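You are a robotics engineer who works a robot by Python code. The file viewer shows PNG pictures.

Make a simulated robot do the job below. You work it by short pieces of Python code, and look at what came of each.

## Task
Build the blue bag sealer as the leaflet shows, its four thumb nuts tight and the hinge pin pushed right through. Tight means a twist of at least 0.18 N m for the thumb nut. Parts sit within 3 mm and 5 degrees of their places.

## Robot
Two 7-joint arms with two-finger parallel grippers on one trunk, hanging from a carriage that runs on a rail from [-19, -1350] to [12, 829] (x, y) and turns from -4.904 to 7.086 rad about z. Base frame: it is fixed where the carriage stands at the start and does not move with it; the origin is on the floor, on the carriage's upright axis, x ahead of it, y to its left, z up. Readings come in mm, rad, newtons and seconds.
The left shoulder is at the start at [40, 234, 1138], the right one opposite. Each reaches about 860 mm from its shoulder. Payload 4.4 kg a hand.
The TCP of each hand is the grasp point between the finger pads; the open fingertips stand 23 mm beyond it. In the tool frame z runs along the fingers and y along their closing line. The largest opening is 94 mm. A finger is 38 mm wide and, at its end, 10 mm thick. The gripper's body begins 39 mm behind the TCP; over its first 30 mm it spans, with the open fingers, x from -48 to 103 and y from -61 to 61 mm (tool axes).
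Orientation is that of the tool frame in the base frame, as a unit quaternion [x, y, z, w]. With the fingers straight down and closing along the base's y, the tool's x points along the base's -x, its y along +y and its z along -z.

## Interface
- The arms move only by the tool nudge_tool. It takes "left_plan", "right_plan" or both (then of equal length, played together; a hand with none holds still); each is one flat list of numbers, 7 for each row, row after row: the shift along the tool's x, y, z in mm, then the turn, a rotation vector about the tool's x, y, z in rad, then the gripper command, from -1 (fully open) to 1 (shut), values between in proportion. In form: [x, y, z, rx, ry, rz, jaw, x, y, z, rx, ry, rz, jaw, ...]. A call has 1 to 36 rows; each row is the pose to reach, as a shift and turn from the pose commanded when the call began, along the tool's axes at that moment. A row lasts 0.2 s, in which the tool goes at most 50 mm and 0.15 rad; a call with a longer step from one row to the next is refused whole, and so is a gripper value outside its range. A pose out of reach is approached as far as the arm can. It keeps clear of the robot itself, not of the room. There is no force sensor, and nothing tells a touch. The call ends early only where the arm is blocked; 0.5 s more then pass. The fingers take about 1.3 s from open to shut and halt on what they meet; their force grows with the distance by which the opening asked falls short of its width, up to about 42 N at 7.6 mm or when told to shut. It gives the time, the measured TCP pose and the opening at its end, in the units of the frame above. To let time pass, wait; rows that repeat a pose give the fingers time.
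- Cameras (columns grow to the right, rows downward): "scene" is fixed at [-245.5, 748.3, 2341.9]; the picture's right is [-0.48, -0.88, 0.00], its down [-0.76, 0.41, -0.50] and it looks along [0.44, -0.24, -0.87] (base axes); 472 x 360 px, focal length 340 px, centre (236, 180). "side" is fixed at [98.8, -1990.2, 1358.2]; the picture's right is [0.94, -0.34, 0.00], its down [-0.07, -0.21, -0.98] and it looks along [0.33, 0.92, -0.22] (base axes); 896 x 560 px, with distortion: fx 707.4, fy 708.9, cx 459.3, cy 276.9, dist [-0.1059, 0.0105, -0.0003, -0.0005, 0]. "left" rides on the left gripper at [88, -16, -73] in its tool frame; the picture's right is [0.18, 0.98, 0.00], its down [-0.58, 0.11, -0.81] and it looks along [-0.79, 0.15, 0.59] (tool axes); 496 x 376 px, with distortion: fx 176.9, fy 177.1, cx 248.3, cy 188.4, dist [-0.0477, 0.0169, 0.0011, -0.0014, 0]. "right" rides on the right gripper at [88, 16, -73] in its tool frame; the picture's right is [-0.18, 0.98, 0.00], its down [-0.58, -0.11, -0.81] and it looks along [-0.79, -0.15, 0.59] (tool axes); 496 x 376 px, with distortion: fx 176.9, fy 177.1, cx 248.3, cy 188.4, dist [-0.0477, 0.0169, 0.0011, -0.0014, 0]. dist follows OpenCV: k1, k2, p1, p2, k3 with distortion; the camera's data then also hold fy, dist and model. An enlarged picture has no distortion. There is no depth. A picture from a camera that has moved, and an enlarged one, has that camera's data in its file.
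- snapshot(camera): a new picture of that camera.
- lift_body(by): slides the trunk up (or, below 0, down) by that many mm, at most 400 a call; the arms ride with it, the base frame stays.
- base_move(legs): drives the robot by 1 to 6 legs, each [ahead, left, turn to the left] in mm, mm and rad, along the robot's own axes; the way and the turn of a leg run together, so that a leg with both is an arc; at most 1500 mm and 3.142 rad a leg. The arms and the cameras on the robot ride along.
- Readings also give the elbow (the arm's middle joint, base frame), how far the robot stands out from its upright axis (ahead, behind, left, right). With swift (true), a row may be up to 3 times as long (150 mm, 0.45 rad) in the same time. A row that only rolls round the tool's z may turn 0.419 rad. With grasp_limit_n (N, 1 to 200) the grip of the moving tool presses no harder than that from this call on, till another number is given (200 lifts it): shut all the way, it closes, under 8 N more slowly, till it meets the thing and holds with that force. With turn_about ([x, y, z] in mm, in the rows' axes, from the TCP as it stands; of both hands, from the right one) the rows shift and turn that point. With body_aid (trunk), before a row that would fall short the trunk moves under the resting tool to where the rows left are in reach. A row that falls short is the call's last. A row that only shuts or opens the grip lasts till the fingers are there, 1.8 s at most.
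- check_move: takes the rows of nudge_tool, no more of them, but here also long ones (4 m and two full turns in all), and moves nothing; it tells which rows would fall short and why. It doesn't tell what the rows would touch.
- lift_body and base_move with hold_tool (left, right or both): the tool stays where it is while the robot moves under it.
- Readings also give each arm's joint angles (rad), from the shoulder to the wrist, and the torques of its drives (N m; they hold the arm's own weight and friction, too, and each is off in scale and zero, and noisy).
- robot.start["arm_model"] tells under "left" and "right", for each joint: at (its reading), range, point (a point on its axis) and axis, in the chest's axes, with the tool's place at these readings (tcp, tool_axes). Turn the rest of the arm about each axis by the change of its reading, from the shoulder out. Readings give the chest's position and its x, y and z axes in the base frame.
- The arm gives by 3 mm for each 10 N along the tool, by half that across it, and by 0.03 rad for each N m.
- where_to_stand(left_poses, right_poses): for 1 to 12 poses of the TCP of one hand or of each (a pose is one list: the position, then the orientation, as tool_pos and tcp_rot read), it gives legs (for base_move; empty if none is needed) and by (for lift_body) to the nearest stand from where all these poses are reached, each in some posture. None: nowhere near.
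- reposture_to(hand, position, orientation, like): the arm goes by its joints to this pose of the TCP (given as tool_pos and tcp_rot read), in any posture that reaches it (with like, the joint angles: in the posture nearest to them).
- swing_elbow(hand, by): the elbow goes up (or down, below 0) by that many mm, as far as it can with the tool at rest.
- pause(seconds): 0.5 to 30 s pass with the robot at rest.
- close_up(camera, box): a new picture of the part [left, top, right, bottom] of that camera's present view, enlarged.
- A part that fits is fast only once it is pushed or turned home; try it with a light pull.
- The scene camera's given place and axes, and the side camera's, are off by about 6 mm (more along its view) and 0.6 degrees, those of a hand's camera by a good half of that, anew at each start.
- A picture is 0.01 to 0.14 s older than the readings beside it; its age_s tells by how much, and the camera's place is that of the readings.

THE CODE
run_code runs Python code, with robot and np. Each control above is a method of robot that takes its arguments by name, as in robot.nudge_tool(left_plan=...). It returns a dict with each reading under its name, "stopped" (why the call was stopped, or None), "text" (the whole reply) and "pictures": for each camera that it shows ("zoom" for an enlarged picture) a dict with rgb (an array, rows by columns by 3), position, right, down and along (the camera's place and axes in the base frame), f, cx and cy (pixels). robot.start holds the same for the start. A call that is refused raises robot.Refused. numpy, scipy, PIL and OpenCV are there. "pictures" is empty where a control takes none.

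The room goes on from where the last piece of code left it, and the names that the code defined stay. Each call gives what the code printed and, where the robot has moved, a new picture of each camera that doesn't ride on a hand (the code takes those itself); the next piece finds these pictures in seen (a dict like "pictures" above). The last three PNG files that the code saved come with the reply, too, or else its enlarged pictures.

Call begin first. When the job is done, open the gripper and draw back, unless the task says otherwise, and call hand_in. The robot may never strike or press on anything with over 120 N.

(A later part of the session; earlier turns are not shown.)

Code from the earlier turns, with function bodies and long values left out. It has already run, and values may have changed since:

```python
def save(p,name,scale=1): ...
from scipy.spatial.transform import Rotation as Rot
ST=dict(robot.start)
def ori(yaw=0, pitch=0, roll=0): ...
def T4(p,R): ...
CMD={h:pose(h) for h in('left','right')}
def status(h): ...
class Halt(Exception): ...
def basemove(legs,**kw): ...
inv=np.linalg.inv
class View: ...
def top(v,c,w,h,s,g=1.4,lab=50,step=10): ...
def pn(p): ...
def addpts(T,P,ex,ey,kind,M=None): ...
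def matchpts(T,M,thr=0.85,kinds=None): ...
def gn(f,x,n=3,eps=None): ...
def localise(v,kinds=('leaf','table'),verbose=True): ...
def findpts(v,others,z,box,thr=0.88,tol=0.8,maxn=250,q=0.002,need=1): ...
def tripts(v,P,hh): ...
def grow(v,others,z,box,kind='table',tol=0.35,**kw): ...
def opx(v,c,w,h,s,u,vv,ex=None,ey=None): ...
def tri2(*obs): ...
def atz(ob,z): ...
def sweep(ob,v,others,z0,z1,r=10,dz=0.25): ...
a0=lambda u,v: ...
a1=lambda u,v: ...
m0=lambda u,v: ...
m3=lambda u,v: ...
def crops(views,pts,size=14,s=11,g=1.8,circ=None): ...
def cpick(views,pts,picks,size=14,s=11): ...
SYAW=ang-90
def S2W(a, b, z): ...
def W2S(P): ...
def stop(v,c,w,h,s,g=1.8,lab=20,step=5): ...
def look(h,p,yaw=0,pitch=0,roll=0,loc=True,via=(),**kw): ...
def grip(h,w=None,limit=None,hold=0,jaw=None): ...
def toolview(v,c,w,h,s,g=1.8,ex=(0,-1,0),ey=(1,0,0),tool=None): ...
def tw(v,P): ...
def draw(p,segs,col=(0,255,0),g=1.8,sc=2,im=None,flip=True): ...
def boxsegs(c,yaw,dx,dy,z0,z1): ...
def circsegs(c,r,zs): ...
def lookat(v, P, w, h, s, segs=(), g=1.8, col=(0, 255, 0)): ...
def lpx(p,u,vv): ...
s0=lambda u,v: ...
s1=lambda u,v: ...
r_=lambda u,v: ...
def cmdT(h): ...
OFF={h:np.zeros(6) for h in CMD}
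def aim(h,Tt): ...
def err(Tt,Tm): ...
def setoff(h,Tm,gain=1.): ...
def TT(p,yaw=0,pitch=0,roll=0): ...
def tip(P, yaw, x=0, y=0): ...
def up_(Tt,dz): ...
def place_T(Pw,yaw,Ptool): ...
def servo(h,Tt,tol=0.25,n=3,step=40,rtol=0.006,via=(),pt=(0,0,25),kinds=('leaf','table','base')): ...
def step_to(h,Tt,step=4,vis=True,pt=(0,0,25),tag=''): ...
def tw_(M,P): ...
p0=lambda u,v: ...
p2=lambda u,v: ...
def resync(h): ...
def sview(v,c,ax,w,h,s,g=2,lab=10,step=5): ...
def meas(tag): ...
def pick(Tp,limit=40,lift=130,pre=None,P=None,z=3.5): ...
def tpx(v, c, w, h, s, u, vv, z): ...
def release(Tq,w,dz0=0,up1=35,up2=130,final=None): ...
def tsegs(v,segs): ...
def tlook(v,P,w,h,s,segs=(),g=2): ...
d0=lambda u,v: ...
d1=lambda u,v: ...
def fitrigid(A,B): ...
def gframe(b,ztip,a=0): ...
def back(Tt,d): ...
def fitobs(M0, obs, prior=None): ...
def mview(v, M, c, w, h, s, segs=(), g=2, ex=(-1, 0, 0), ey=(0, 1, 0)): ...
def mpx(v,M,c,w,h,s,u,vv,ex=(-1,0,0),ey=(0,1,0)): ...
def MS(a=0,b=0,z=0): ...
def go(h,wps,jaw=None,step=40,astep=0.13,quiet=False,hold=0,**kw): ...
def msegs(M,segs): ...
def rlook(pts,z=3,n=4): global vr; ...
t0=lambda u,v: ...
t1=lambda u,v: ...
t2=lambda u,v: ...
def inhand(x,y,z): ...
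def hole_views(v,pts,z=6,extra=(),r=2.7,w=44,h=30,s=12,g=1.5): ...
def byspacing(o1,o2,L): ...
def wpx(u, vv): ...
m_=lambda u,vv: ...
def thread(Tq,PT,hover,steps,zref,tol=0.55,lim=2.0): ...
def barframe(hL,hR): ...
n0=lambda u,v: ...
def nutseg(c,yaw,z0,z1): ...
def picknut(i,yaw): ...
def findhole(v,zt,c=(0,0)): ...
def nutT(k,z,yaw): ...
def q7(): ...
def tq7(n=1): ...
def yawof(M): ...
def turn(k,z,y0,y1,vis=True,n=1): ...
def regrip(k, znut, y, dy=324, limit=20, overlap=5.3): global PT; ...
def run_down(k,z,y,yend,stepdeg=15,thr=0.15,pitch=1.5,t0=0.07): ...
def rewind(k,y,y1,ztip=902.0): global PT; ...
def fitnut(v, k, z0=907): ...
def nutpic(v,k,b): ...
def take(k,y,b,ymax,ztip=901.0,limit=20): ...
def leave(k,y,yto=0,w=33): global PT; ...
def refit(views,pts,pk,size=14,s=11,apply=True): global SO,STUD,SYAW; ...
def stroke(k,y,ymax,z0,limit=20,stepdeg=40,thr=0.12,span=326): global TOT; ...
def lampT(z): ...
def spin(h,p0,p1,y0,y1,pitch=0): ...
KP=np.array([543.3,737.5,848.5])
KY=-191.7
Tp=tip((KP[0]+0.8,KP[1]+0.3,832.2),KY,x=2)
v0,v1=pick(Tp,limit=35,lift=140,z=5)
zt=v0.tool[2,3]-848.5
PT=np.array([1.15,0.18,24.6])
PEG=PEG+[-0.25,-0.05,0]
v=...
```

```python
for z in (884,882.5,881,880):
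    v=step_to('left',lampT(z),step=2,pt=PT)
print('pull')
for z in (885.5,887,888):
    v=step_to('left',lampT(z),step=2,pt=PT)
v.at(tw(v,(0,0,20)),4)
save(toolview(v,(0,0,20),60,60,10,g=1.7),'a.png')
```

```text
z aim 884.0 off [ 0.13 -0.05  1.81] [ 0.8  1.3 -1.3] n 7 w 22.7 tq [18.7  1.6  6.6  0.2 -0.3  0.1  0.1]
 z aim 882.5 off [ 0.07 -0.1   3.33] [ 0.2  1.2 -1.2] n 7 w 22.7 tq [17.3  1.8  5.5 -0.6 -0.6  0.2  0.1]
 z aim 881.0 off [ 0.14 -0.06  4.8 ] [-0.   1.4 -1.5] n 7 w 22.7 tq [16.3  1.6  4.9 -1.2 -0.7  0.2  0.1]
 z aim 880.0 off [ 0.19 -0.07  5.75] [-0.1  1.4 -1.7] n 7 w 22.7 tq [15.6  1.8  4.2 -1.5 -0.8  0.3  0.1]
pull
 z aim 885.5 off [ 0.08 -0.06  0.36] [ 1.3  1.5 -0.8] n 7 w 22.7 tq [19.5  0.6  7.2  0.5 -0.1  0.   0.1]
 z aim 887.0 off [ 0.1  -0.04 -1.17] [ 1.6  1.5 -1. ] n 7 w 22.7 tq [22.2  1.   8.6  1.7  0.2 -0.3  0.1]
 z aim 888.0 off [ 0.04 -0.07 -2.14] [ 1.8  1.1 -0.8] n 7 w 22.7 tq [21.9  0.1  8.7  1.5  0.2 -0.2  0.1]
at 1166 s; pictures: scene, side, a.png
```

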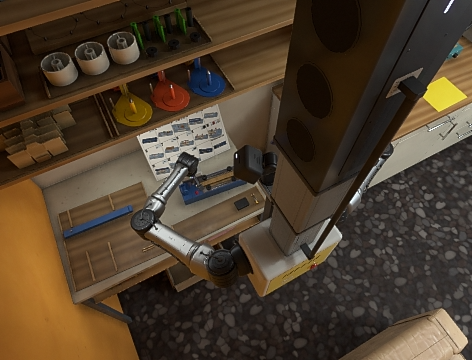

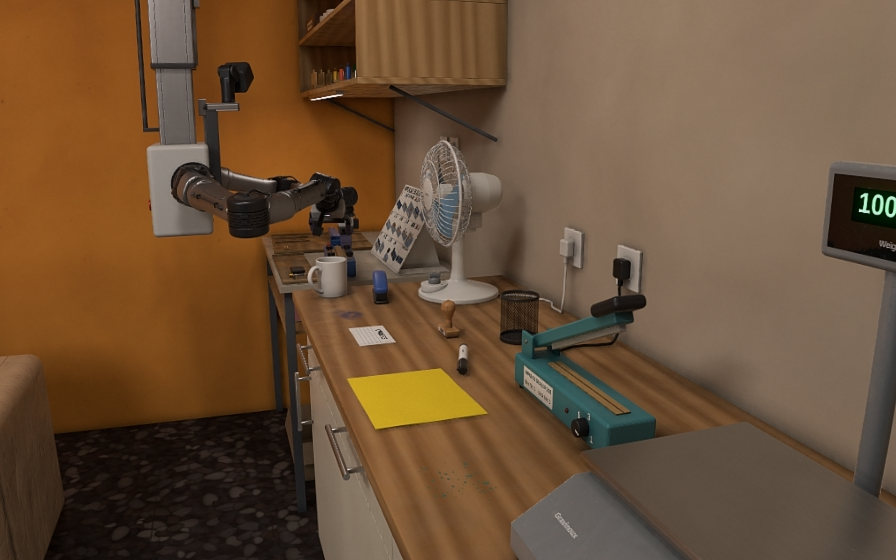

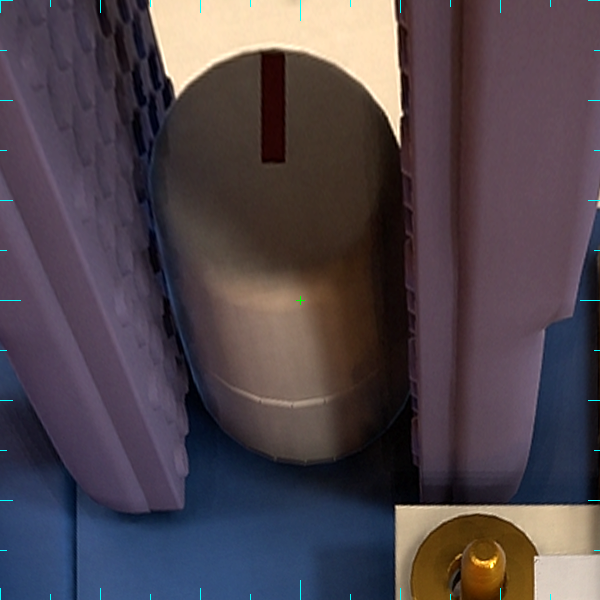

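```python
release(lampT(885.8),32,up1=45,up2=90); grip('left',90)
HP=[S2W(-21,175,918.5),S2W(21,175,918.5)]
vs=[]
for pos,yaw,pitch in [((500,607,985),-6,5),((535,620,985),-96,0),((540,560,990),84,0)]:
    if yaw==84: spin('left',CMD['left'][0].copy(),pos,-96,84)
    u=look('left',pos,yaw,pitch); u.at(S2W(0,175,915),4); u.at(S2W(0,126,900),3); vs.append(u)
def lugsegs():
    o=[]; an=np.linspace(0,2*np.pi,33)
    for a in (-21,-15.5,15.5,21):
        o.append(np.c_[np.full(33,a),175+3.7*np.cos(an),918.5+3.7*np.sin(an)])
        o.append(np.r_[[[a,187,886]],np.c_[np.full(17,a),175+12*np.cos(an[:17]),918.5+12*np.sin(an[:17])],[[a,163,886]]])
    return o
save(np.hstack([lookat(u,S2W(0,175,912),66,66,8,msegs(MS(),lugsegs()),g=2.2) for u in vs]),'a.png')
save(stop(vs[0],(0,140,900),140,110,7),'b.png')
```

```text
left width 31.8
left width 90.2
left t=1172 [497.9 607.2 985.3] d [-2.1  0.2  0.3] ypr [-5.85  5.05 -0.09] w 90.2 q [ 1.38  0.81 -1.36  1.97  1.4  -1.64  1.03] elb [ 321  889 1115] -300.0
loc left n 20 / 20 leaf 10 corr [-0.6 -0.3 -0.4  0.3 -0.9  0.9] sd [0.08 0.07 0.12] med 0.08
left t=1174 [532.8 620.6 986.5] d [-2.2  0.6  1.5] ypr [-96.     0.32   0.18] w 90.2 q [ 1.44  0.76 -1.43  1.78  1.49 -1.64 -0.66] elb [ 334  879 1126] -300.0
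loc left n 29 / 29 leaf 14 corr [-1.2  0.1  0.5  0.3 -1.6  1.4] sd [0.06 0.1  0.05] med 0.07
left t=1180 [539.4 559.6 991.1] d [-0.6 -0.4  1.1] ypr [84.41  0.08  0.08] w 90.2 q [ 1.38  0.61 -1.33  1.74  1.44 -1.73  2.57] elb [ 365  833 1108] -300.0
left t=1181 [539.3 559.7 990.7] d [-0.7 -0.3  0.7] ypr [84.16  0.09 -0.08] w 90.2 q [ 1.37  0.61 -1.33  1.74  1.44 -1.73  2.57] elb [ 365  833 1108] -300.0
loc left n 26 / 26 leaf 13 corr [-0.4  0.5 -0.4 -1.2  0.4 -0.6] sd [0.08 0.08 0.06] med 0.07
at 1181 s; pictures: scene, side, a.png, b.png
```

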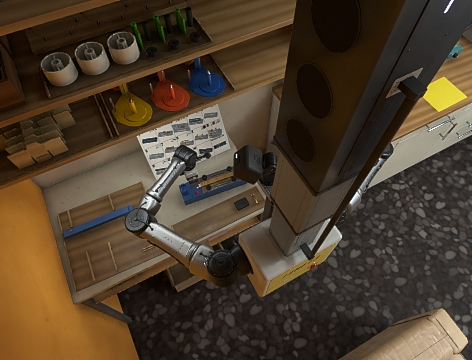

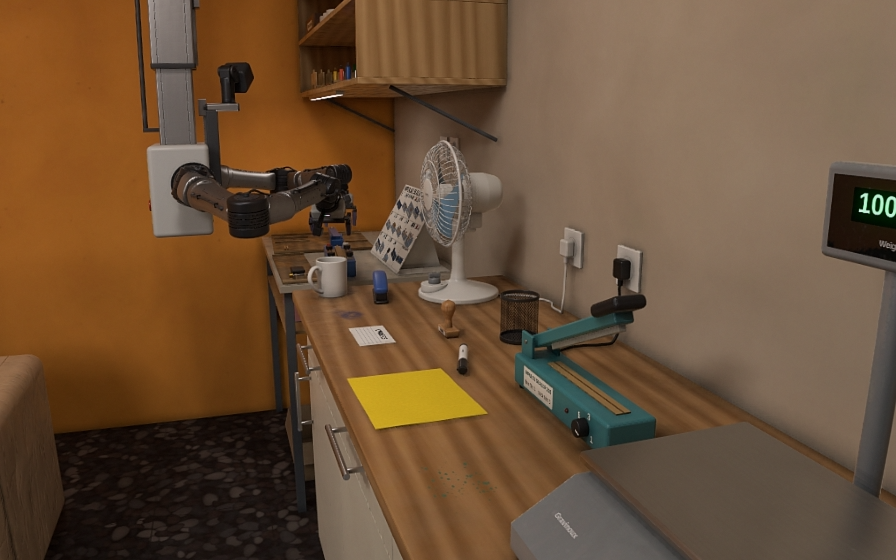

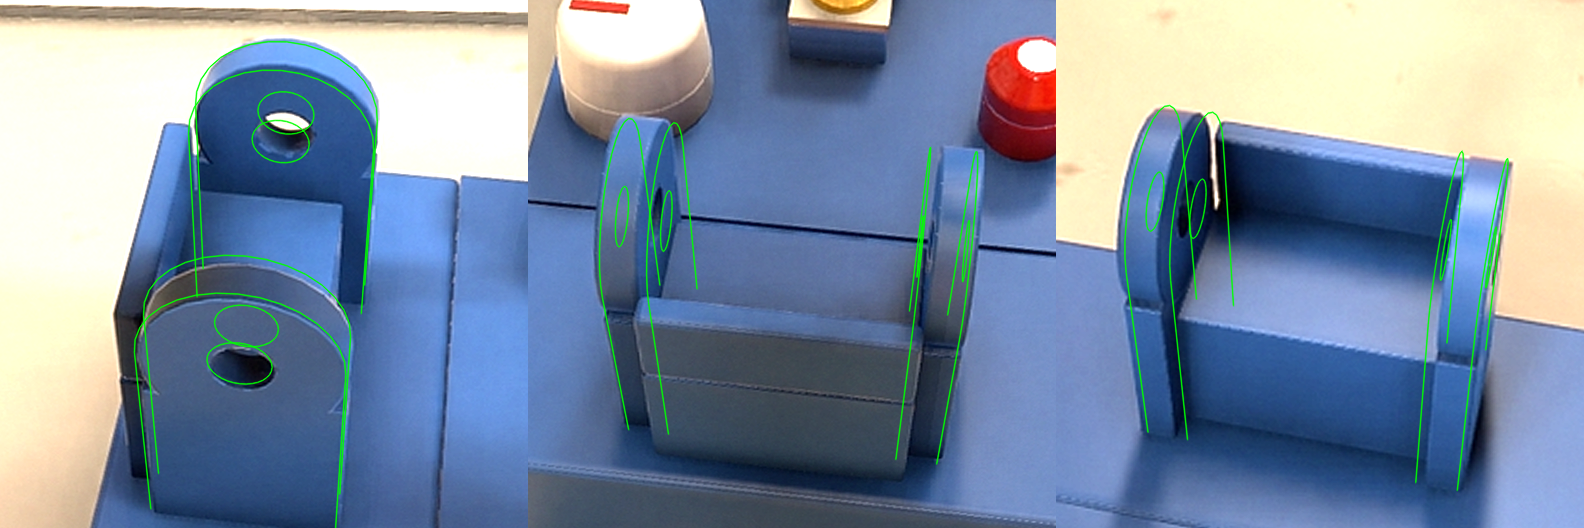

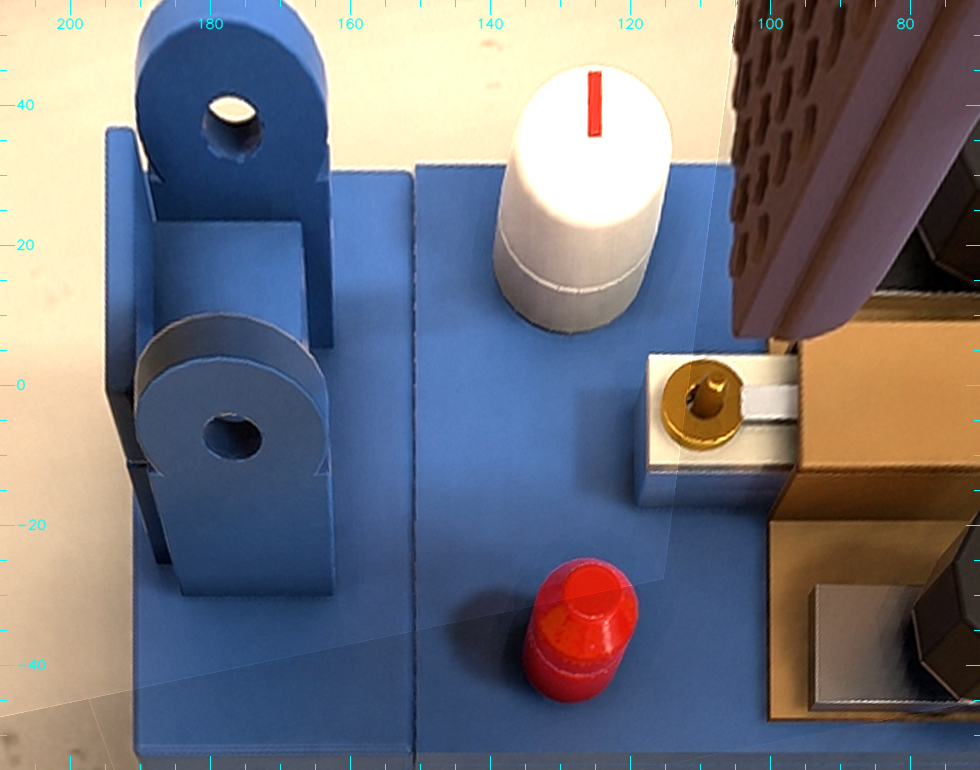

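```python
VS_LUG=vs
go('left',[((520,600,1020),ori(84))],quiet=True)
print(ST['robot x, y, heading'])
basemove([[0,125,0],[0,0,-0.45]]); status('left'); status('right')
```

```text
[7.4, 406.8, -0.0]
base [9.0, 534.1, -0.449]
left t=1185 [ 553.4  480.2 1019.5] d [-0.06 -0.59 -0.23] ypr [58.15 -0.06 -0.1 ] w 90.2 q [ 1.4   0.72 -1.28  1.84  1.49 -1.77  2.55] elb [ 513  799 1117] -299.0
right t=1185 [ 285.1  110.7 1030.8] d [ 0.05 -0.47 -0.  ] ypr [45.87 37.84 -0.17] w 93.8 q [ 1.15  1.26 -1.1   2.18  1.76 -1.08 -0.41] elb [ -94  -67 1120] -299.0
at 1185 s; pictures: scene, side
```

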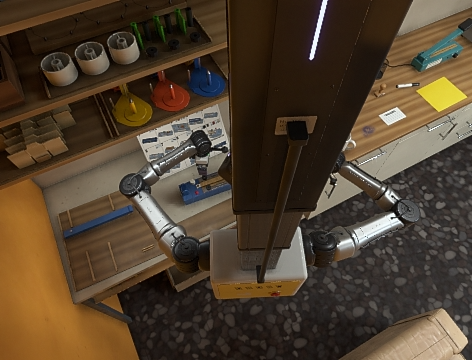

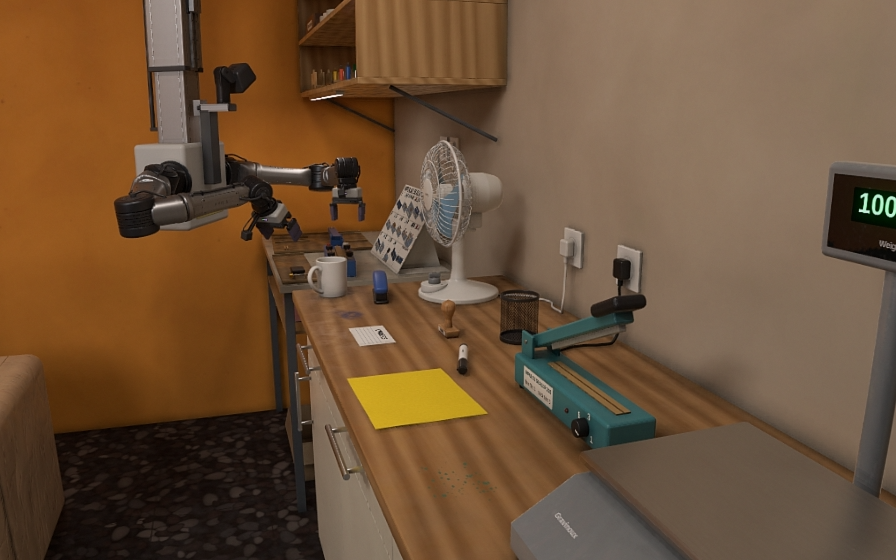

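```python
def lk(pos,yaw,pitch,pts,z=4,n=8):
    u=look('left',pos,yaw,pitch); u.more(pts,z,n)
    if ST['left_elbow'][1]>1125: raise Halt('elbow')
    return u
LV=[(x,y,z) for x in (565,620) for y in (850,1200) for z in (836,870)]
go('left',[((550,700,1010),ori(20))])
va=lk((560,860,960),0,0,[(x,y,z) for x in (565,620) for y in (840,960) for z in (836,870)],5,9)
vb=lk((575,1000,1000),0,-10,LV,3.5,12)
save(top(vb,(592,1025,862),380,90,4,g=1.8,lab=20,step=5),'a.png')
save(lookat(va,(592,880,852),90,70,11,g=2.2),'b.png')
```

```text
left t=1186 [ 548.4  699.7 1010.8] d [-1.6 -0.3  0.8] ypr [19.7  -0.34  0.06] w 90.2 q [ 1.27  1.32 -1.2   2.1   1.55 -1.68  1.57] elb [ 409  994 1134] -299.0
left t=1188 [560.2 859.6 960.7] d [ 0.2 -0.4  0.7] ypr [ 0.   -0.    0.23] w 90.2 q [ 1.11  1.66 -1.26  1.98  1.54 -1.42  0.79] elb [ 311 1064 1172] -299.0
loc left n 7 / 7 leaf 6 corr [ 0.  -0.2 -0.3  0.7  0.3  0. ] sd [0.28 0.17 0.24] med 0.03
left t=1190 [ 573.3  999.9 1002.5] d [-1.7 -0.1  2.5] ypr [  0.   -10.21   0.  ] w 90.2 q [ 1.13  1.74 -1.21  1.61  1.7  -1.66  0.33] elb [ 286 1075 1184] -299.0
loc left n 0 / 0
at 1190 s; pictures: scene, side, a.png, b.png
```

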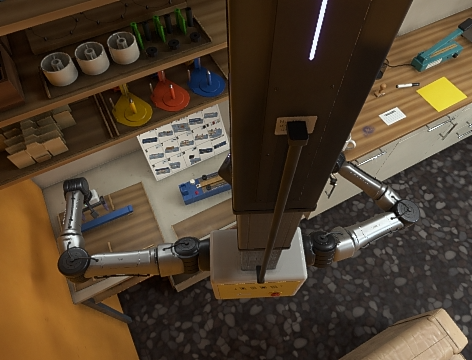

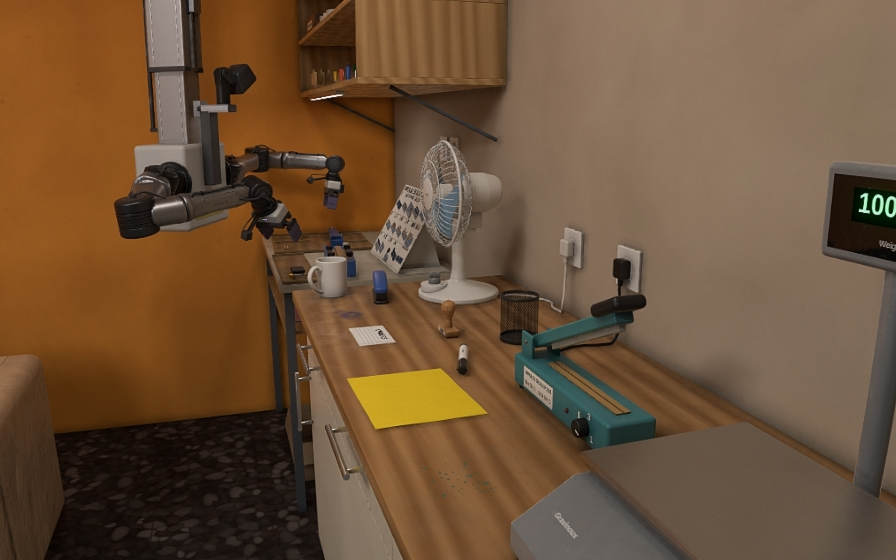

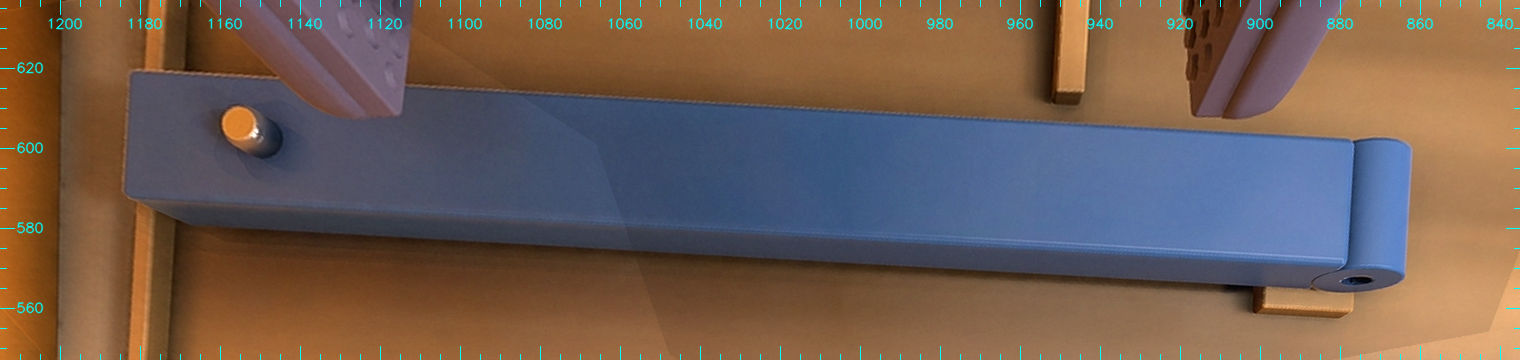

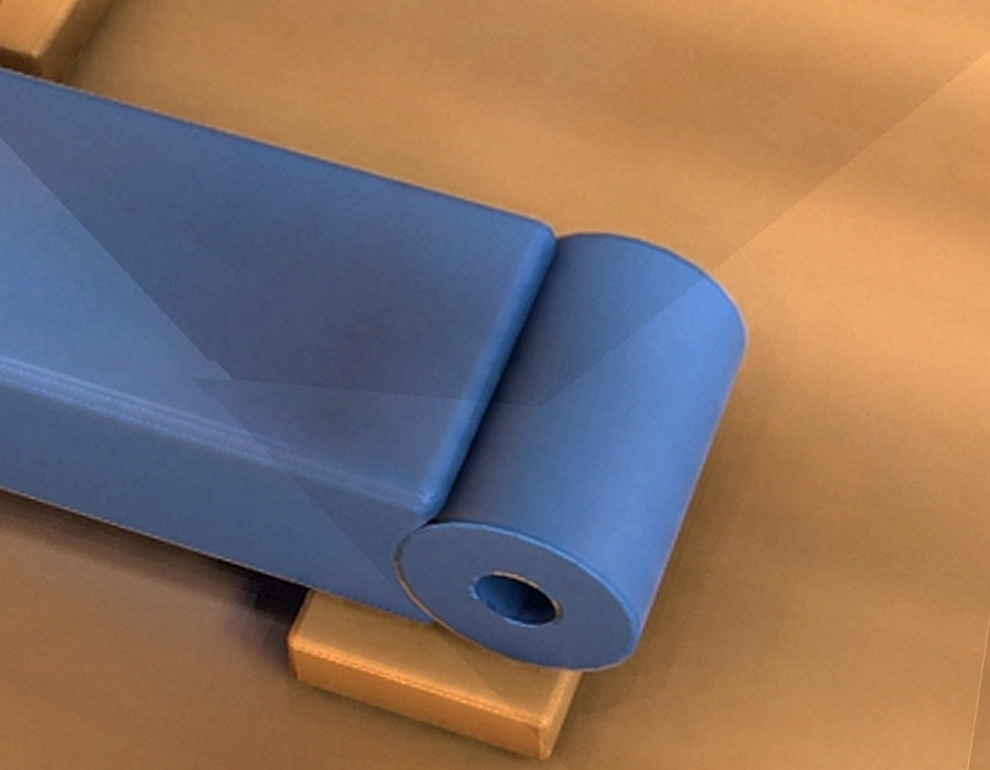

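```python
save(top(vb,(603,1160,862),80,70,10,g=2.2,lab=10,step=5),'c.png')
vc=lk((590,980,960),0,25,LV,3.5,12)
save(lookat(vc,(592,1010,850),380,80,4,g=2.2),'a.png')
vd=lk((586,900,960),86,0,[(x,y,z) for x in (565,620) for y in (850,900) for z in (836,870)],5,9); vd.at((603,1160,865),6)
save(top(vd,(590,890,862),90,70,10,g=2.0,lab=10,step=5),'b.png')
```

```text
left t=1191 [590.3 980.6 960.9] d [0.3 0.6 0.9] ypr [ 0.12 25.07 -0.03] w 90.2 q [ 1.21  1.9  -1.49  1.91  1.35 -0.9   0.58] elb [ 227 1093 1200] -299.0
loc left n 0 / 0
left t=1194 [586.  899.8 960.5] d [ 0.  -0.2  0.5] ypr [86.19  0.07  0.25] w 90.2 q [ 1.18  1.66 -1.33  1.84  1.57 -1.42  2.14] elb [ 308 1066 1174] -299.0
loc left n 0 / 0
at 1194 s; pictures: scene, side, c.png, a.png, b.png
```

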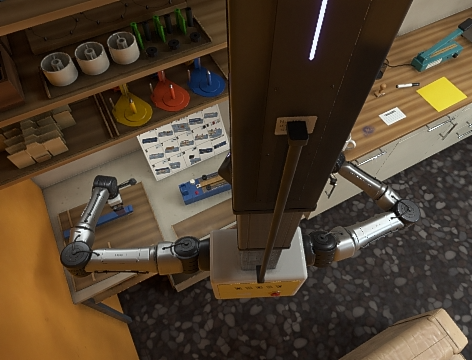

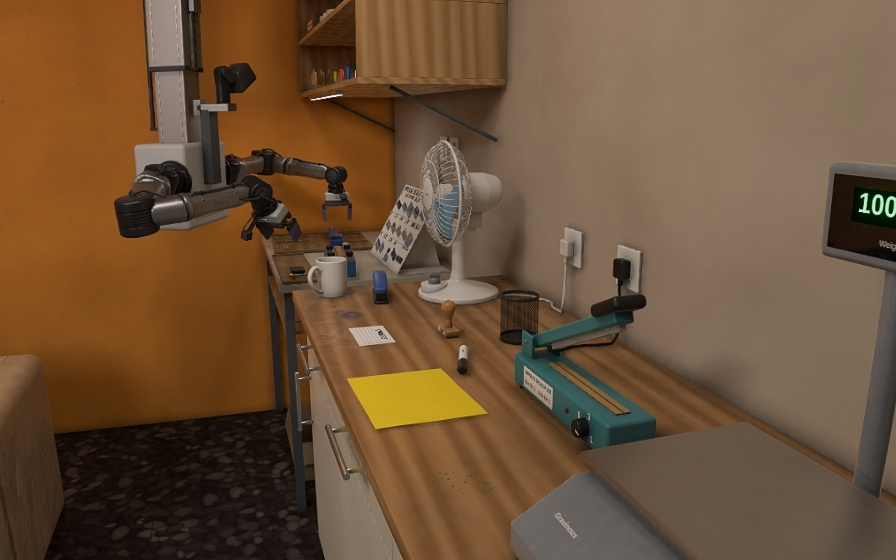

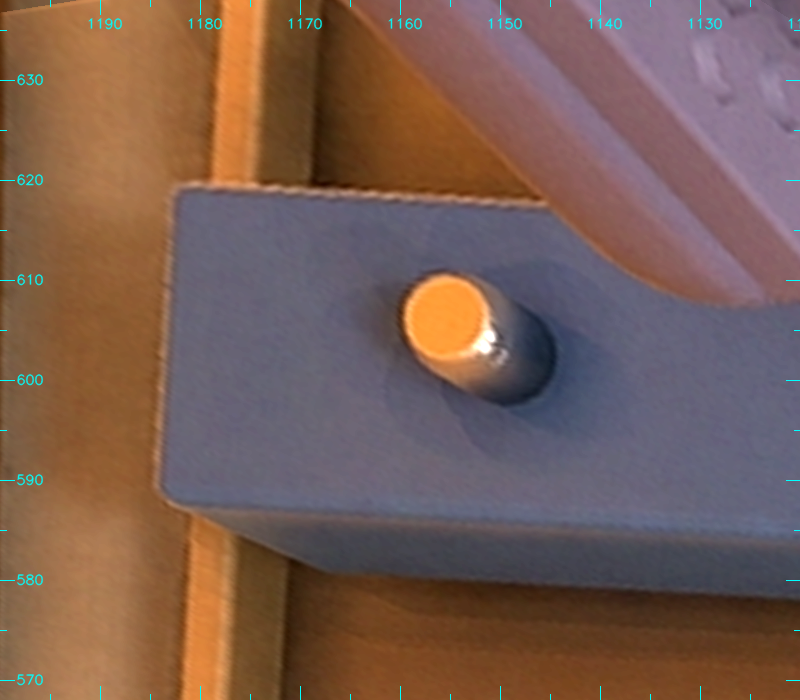

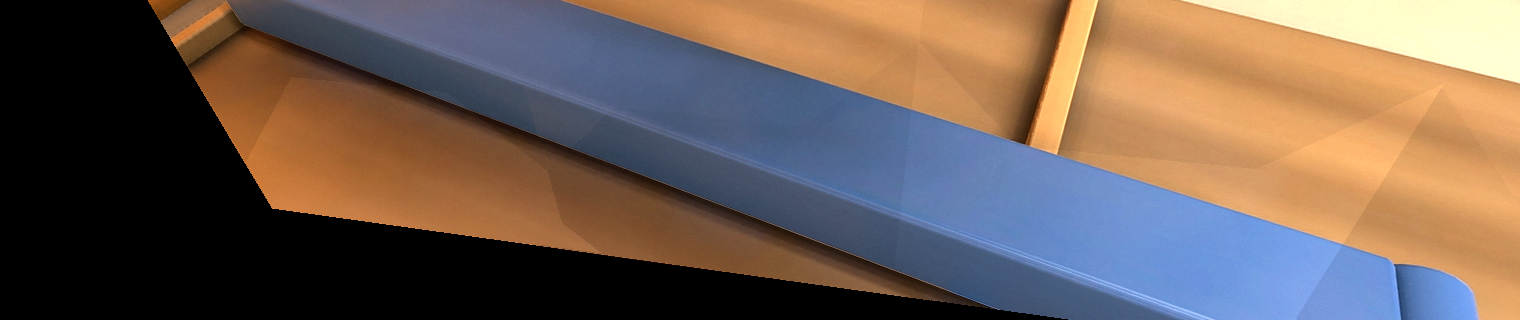

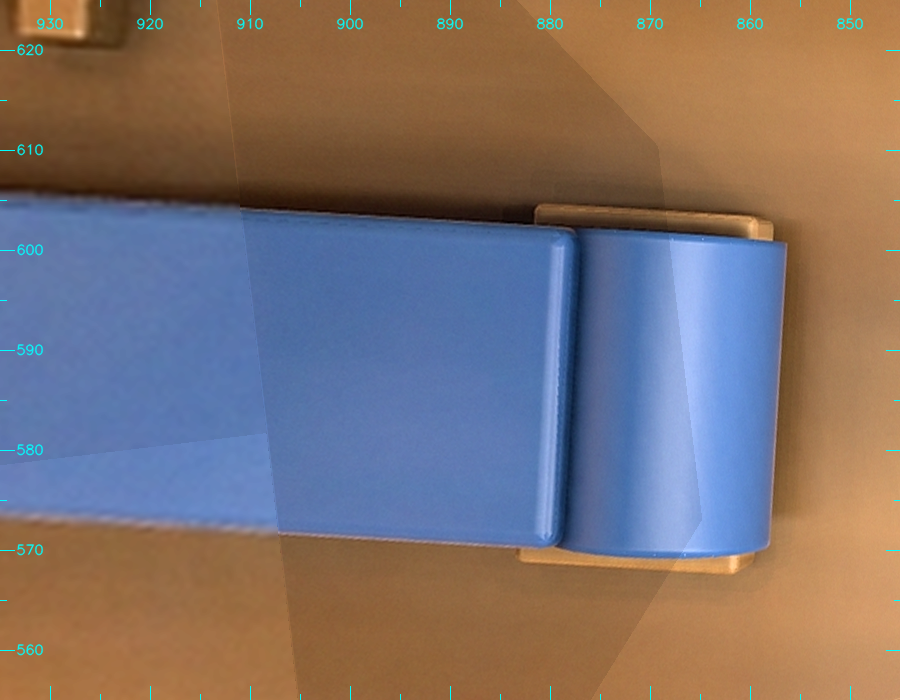

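```python
def levsegs(L=315,sb=-281):
    an=np.linspace(0,2*np.pi,41); o=[]
    for a in (-16,16):
        o.append(np.c_[np.full(41,a),3.6*np.cos(an),3.6*np.sin(an)]); o.append(np.c_[np.full(41,a),11*np.cos(an),11*np.sin(an)])
    o+=boxsegs((0,-(L+8)/2),0,32,L-8,-11,11); o+=circsegs((0,sb),5,[11,19]); return o
ML=T4([585.6,869.0,851],Rot.from_euler('z',176.77,degrees=True))
save(np.hstack([lookat(u,tw_(ML,(0,-5,0)),62,62,8.4,msegs(ML,levsegs()),g=2.2) for u in (va,vb,vd)]),'a.png')
save(np.hstack([lookat(u,tw_(ML,(0,-292,5)),70,62,8,msegs(ML,levsegs()),g=2.2) for u in (vb,vd)]),'b.png')
```

```text
at 1194 s; pictures: a.png, b.png
```

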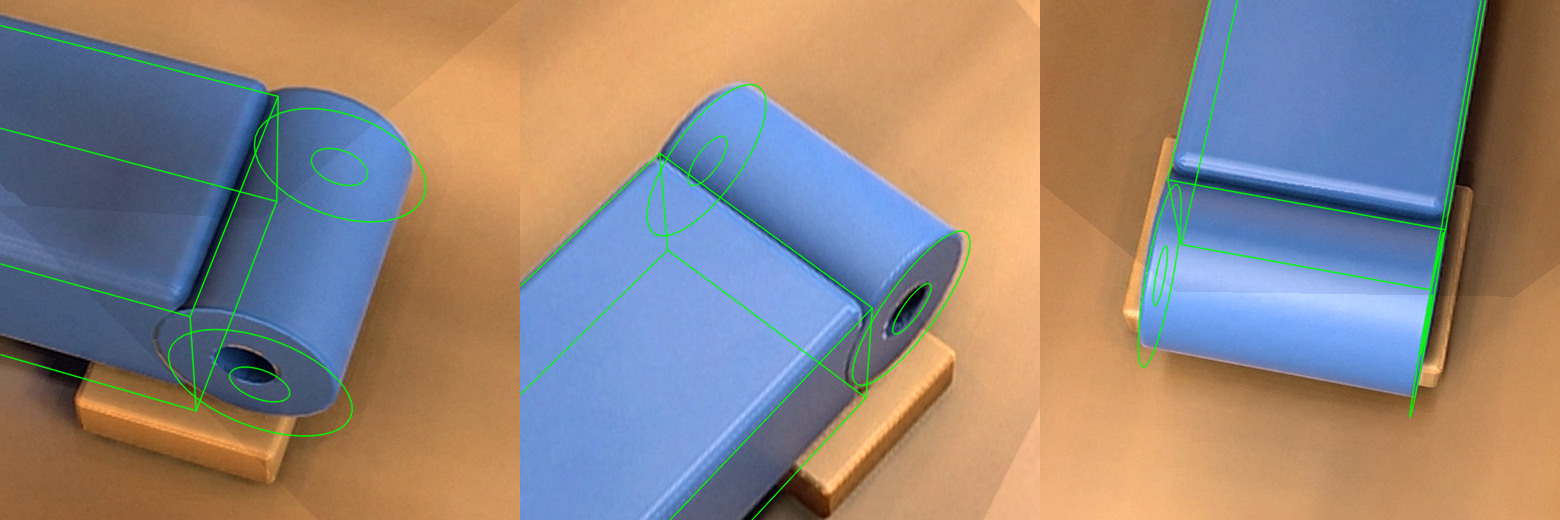

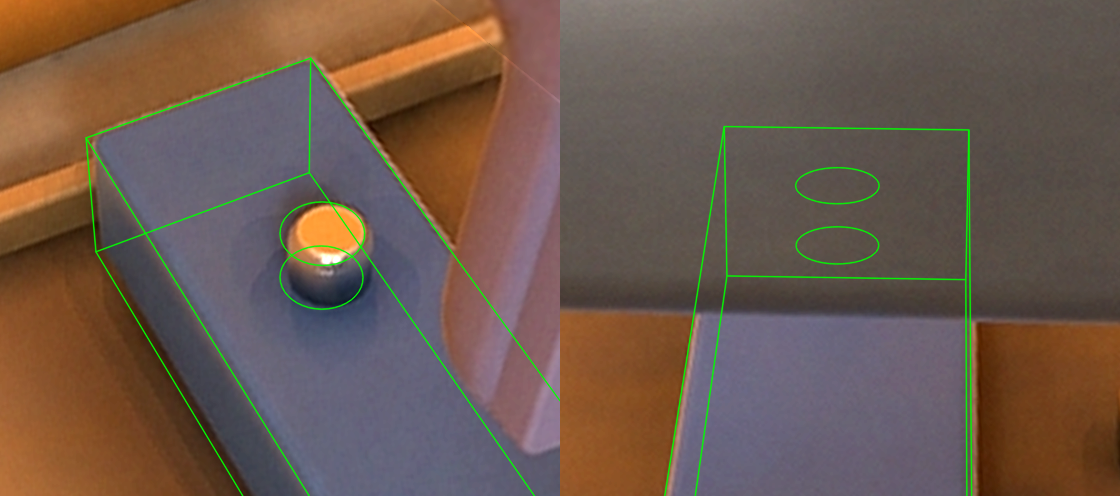

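```python
ps=[]
for u in (va,vb,vd): lookat(u,tw_(ML,(0,-5,0)),62,62,8.4); ps.append(u.last)
H1,e=tri2(lpx(ps[0],244,364),lpx(ps[1],391,303)); print(H1,e,tw_(inv(ML),H1))
C1,e=tri2(lpx(ps[0],177,298),lpx(ps[1],336,309),lpx(ps[2],141,160)); print(C1,e,tw_(inv(ML),C1))
ML=T4([585.75,870.3,852.4],Rot.from_euler('z',176.77,degrees=True))
def levsegs(L=313,sb=-278.5,h=10,hb=-10):
    an=np.linspace(0,2*np.pi,41); o=[]
    for a in (-16,16):
        o.append(np.c_[np.full(41,a),3.6*np.cos(an),3.6*np.sin(an)]); o.append(np.c_[np.full(41,a),11*np.cos(an),11*np.sin(an)])
    o+=boxsegs((0,-(L+7.5)/2),0,32,L-7.5,hb,h); o+=circsegs((0,sb),5,[h,h+8]); return o
save(np.hstack([lookat(u,tw_(ML,(0,-5,0)),62,62,8.4,msegs(ML,levsegs()),g=2.2) for u in (va,vb,vd)]),'a.png')
save(np.hstack([lookat(u,tw_(ML,(0,-292,5)),70,62,8,msegs(ML,levsegs()),g=2.2) for u in (vb,vc)]),'b.png')
```

```text
[568.92 871.58 855.77] [0.22 0.22] [16.8  -1.64  4.77]
[571.23 879.75 863.25] [0.13 0.24 0.28] [14.96 -9.92 12.25]
at 1194 s; pictures: a.png, b.png
```

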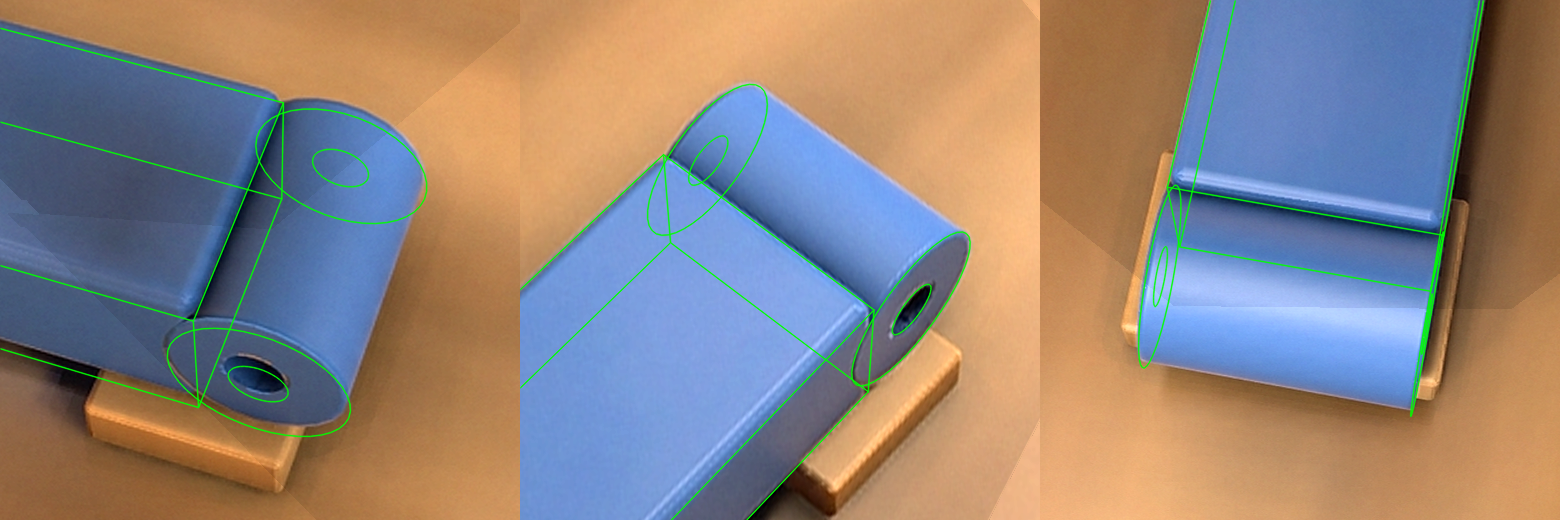

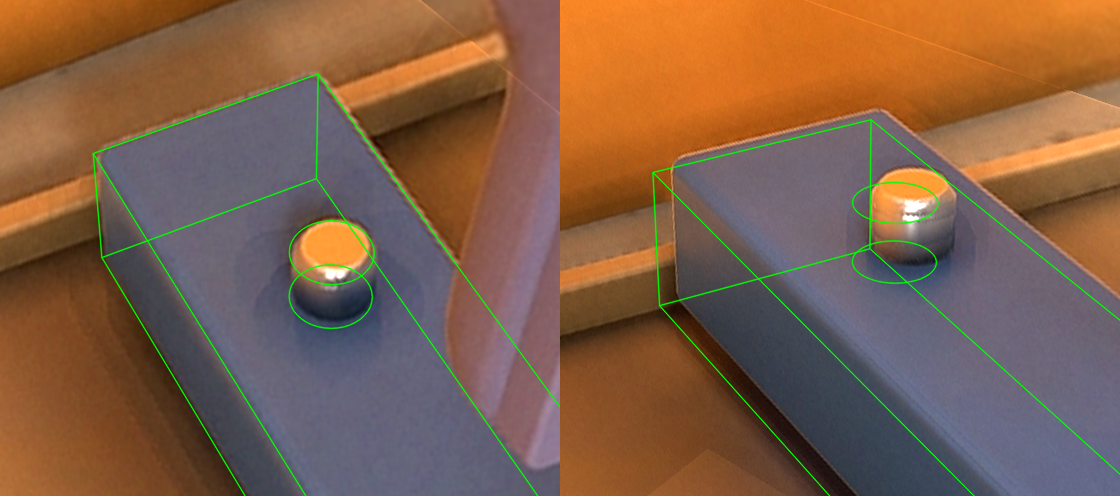

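```python
ML=T4([585.7,871.2,855.5],Rot.from_euler('z',176.77,degrees=True))
grip('left',48)
Tp=ML@gframe(-150,-7)
print(Tp[:3,3],yawof(Tp))
v=servo('left',up_(Tp,28),via=[aim('left',up_(Tp,90))],step=20,tol=0.8,n=2)
v.more([tw_(ML,(a,b,10)) for a in (-20,20) for b in (-200,-90)],4,6); status('left')
save(mview(v,ML,(0,-140,10),60,150,6.5,levsegs()),'a.png')
```

```text
left width 50.4
[ 594.15 1020.96  871.5 ] 86.77000000000001
servo left n 0 err [ 1.06 -1.59 -0.68] [-4.9 -4.   2.4] w 48.6
servo left n 0 err [-0.47  0.63  0.68] [-0.5  3.6  3.3] w 48.6
left t=1198 [ 593.9 1019.7  899.2] d [-1.27  0.27  0.38] ypr [86.51  0.   -0.16] w 48.6 q [ 1.07  1.72 -1.44  1.55  1.65 -1.21  1.79] elb [ 291 1073 1175] -299.0
at 1198 s; pictures: scene, side, a.png
```

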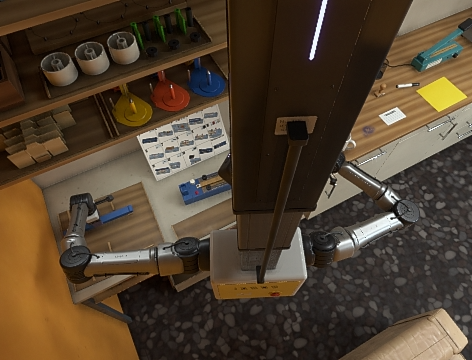

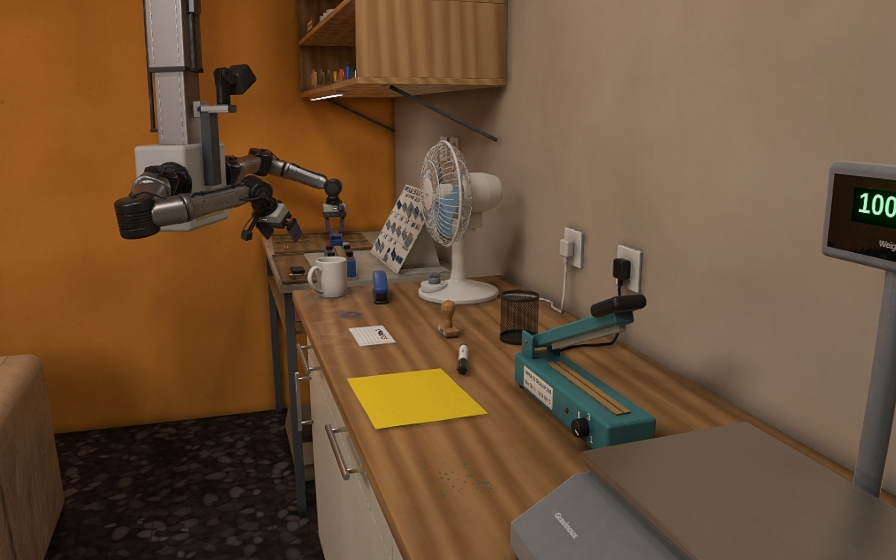

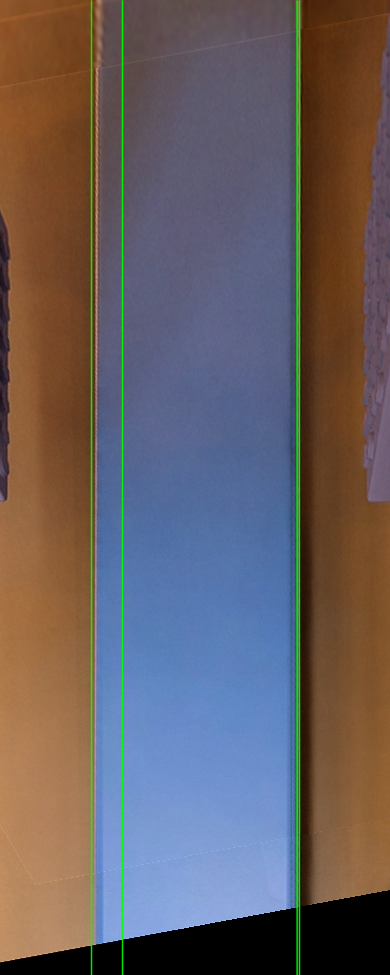

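```python
Tp=ML@gframe(-150,-7,a=-0.3)
go('left',[aim('left',Tp)+(6,)],hold=1,quiet=True); grip('left',None,limit=60,hold=1)
LP_=[(a,b,10) for a in (-20,20) for b in (-200,-85)]
v0=View('left'); v0.more([tw_(ML,p) for p in LP_],4,6); print(v0.tool[:3,3],yawof(v0.tool),np.array(ST['left_joint torques']))
INH=inv(v0.tool)@ML
go('left',[aim('left',up_(Tp,12))+(4,),aim('left',up_(Tp,50))+(10,)],hold=2)
v1=View('left'); M1=v1.tool@INH; v1.more([tw_(M1,p) for p in LP_],4,6); print(np.array(ST['left_joint torques']))
save(np.hstack([mview(v0,ML,(0,-140,10),60,150,6.5,levsegs()),mview(v1,M1,(0,-140,10),60,150,6.5,levsegs())]),'a.png')
```

```text
left width 31.5
[ 595.11 1020.24  872.21] 87.03004617936446 [ 5.97 11.11  7.12 -1.82  0.09  0.02  0.09]
left t=1202 [ 595.4 1019.6  920.7] d [ 0.17 -0.2  -0.53] ypr [87.    0.   -0.16] w 31.5 q [ 1.11  1.74 -1.42  1.56  1.65 -1.26  1.79] elb [ 286 1074 1180] -299.0
[ 6.08 10.87  8.92 -1.39 -0.02 -0.12  0.14]
at 1202 s; pictures: scene, side, a.png
```

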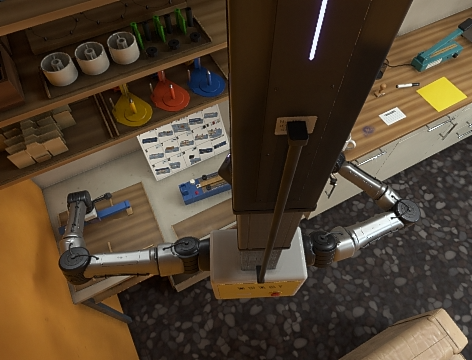

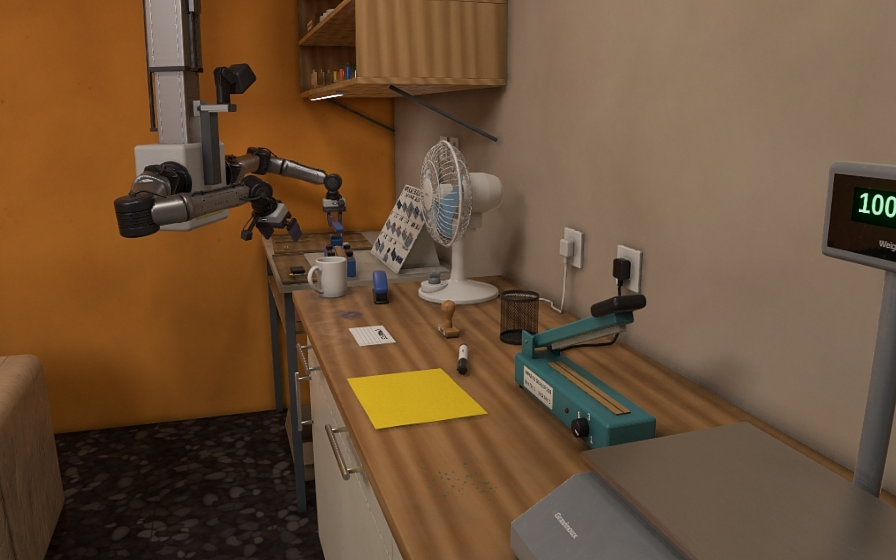

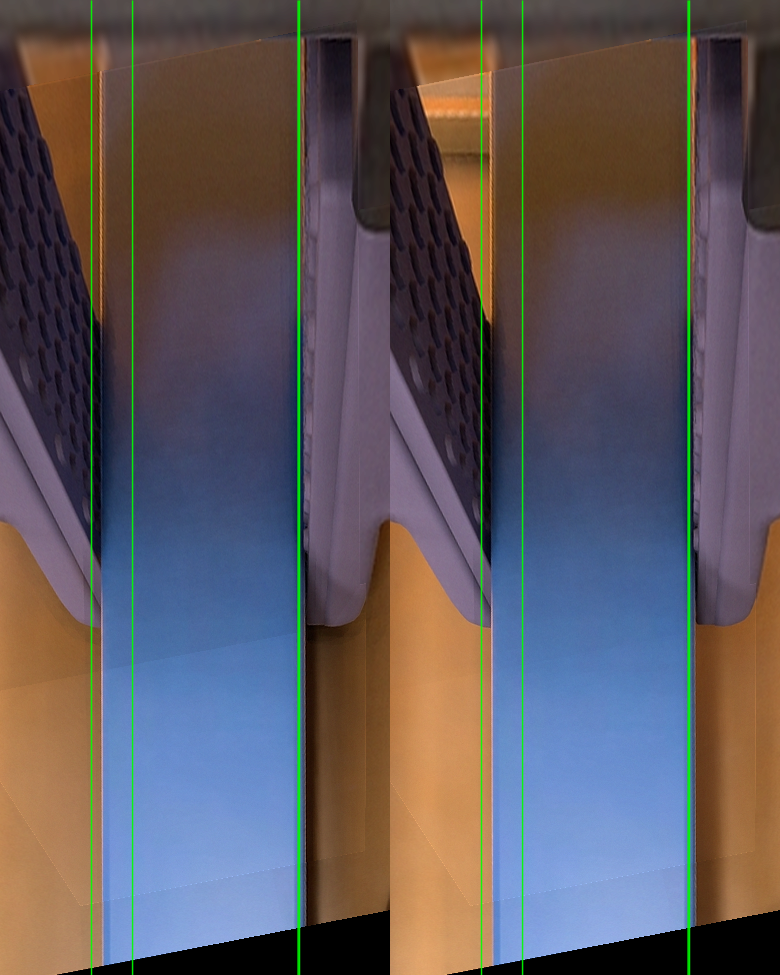

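```python
go('left',[((590,1015,1000),ori(86.8),15),((530,880,1000),ori(86.8),25)])
m=36; go('left',[((530,880,1000),ori(a)) for a in np.linspace(86.8,SYAW-90,m+1)[1:]])
Tq=MS(0,175,918.5)@inv(INH); print(Tq[:3,3],yawof(Tq))
go('left',[aim('left',up_(Tq,65))+(25,)],hold=1)
vr=look('right',(340,360,1015),14,45)
v=localise(View('left')); M1=v.tool@INH
vr.more([tw_(M1,(a,b,z)) for a in (-16,16) for b in (12,-315) for z in (-20,20)]+[S2W(0,175,900)],3.5,12)
save(lookat(vr,tw_(M1,(0,-140,-20)),400,170,3.8,msegs(M1,levsegs()),g=2),'a.png')
```

```text
left t=1205 [ 529.3  879.6 1000.1] d [-0.7 -0.4  0.1] ypr [87.    0.   -0.16] w 31.5 q [ 1.23  1.77 -1.28  2.08  1.61 -1.5   2.28] elb [ 272 1080 1184] -299.0
left t=1213 [ 529.3  880.4 1000.9] d [-0.7  0.4  0.9] ypr [-96.49  -0.4   -0.1 ] w 31.5 q [ 1.25  1.77 -1.3   2.07  1.6  -1.51 -0.93] elb [ 271 1083 1185] -299.0
[511.21 457.48 935.21] -96.30100754156288
left t=1217 [ 510.6  459.6 1000.3] d [-1.39  3.26  0.35] ypr [-96.32  -0.     0.  ] w 31.5 q [ 1.39  0.68 -1.33  1.93  1.48 -1.73 -0.  ] elb [ 512  781 1112] -299.0
right t=1220 [ 338.7  362.1 1012.2] d [-1.3  2.1 -2.8] ypr [13.83 45.04  0.24] w 93.8 q [ 1.13  0.5  -1.28  2.48  0.66 -1.56  1.07] elb [ 157   31 1024] -299.0
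loc right n 27 / 33 leaf 30 corr [-0.2 -0.1 -0.9  0.5  0.2 -0.4] sd [0.13 0.21 0.08] med 0.17
loc left n 31 / 32 leaf 28 corr [ 0.   0.2 -0.5 -1.  -1.8 -0.4] sd [0.13 0.1  0.15] med 0.07
at 1219 s; pictures: scene, side, a.png
```

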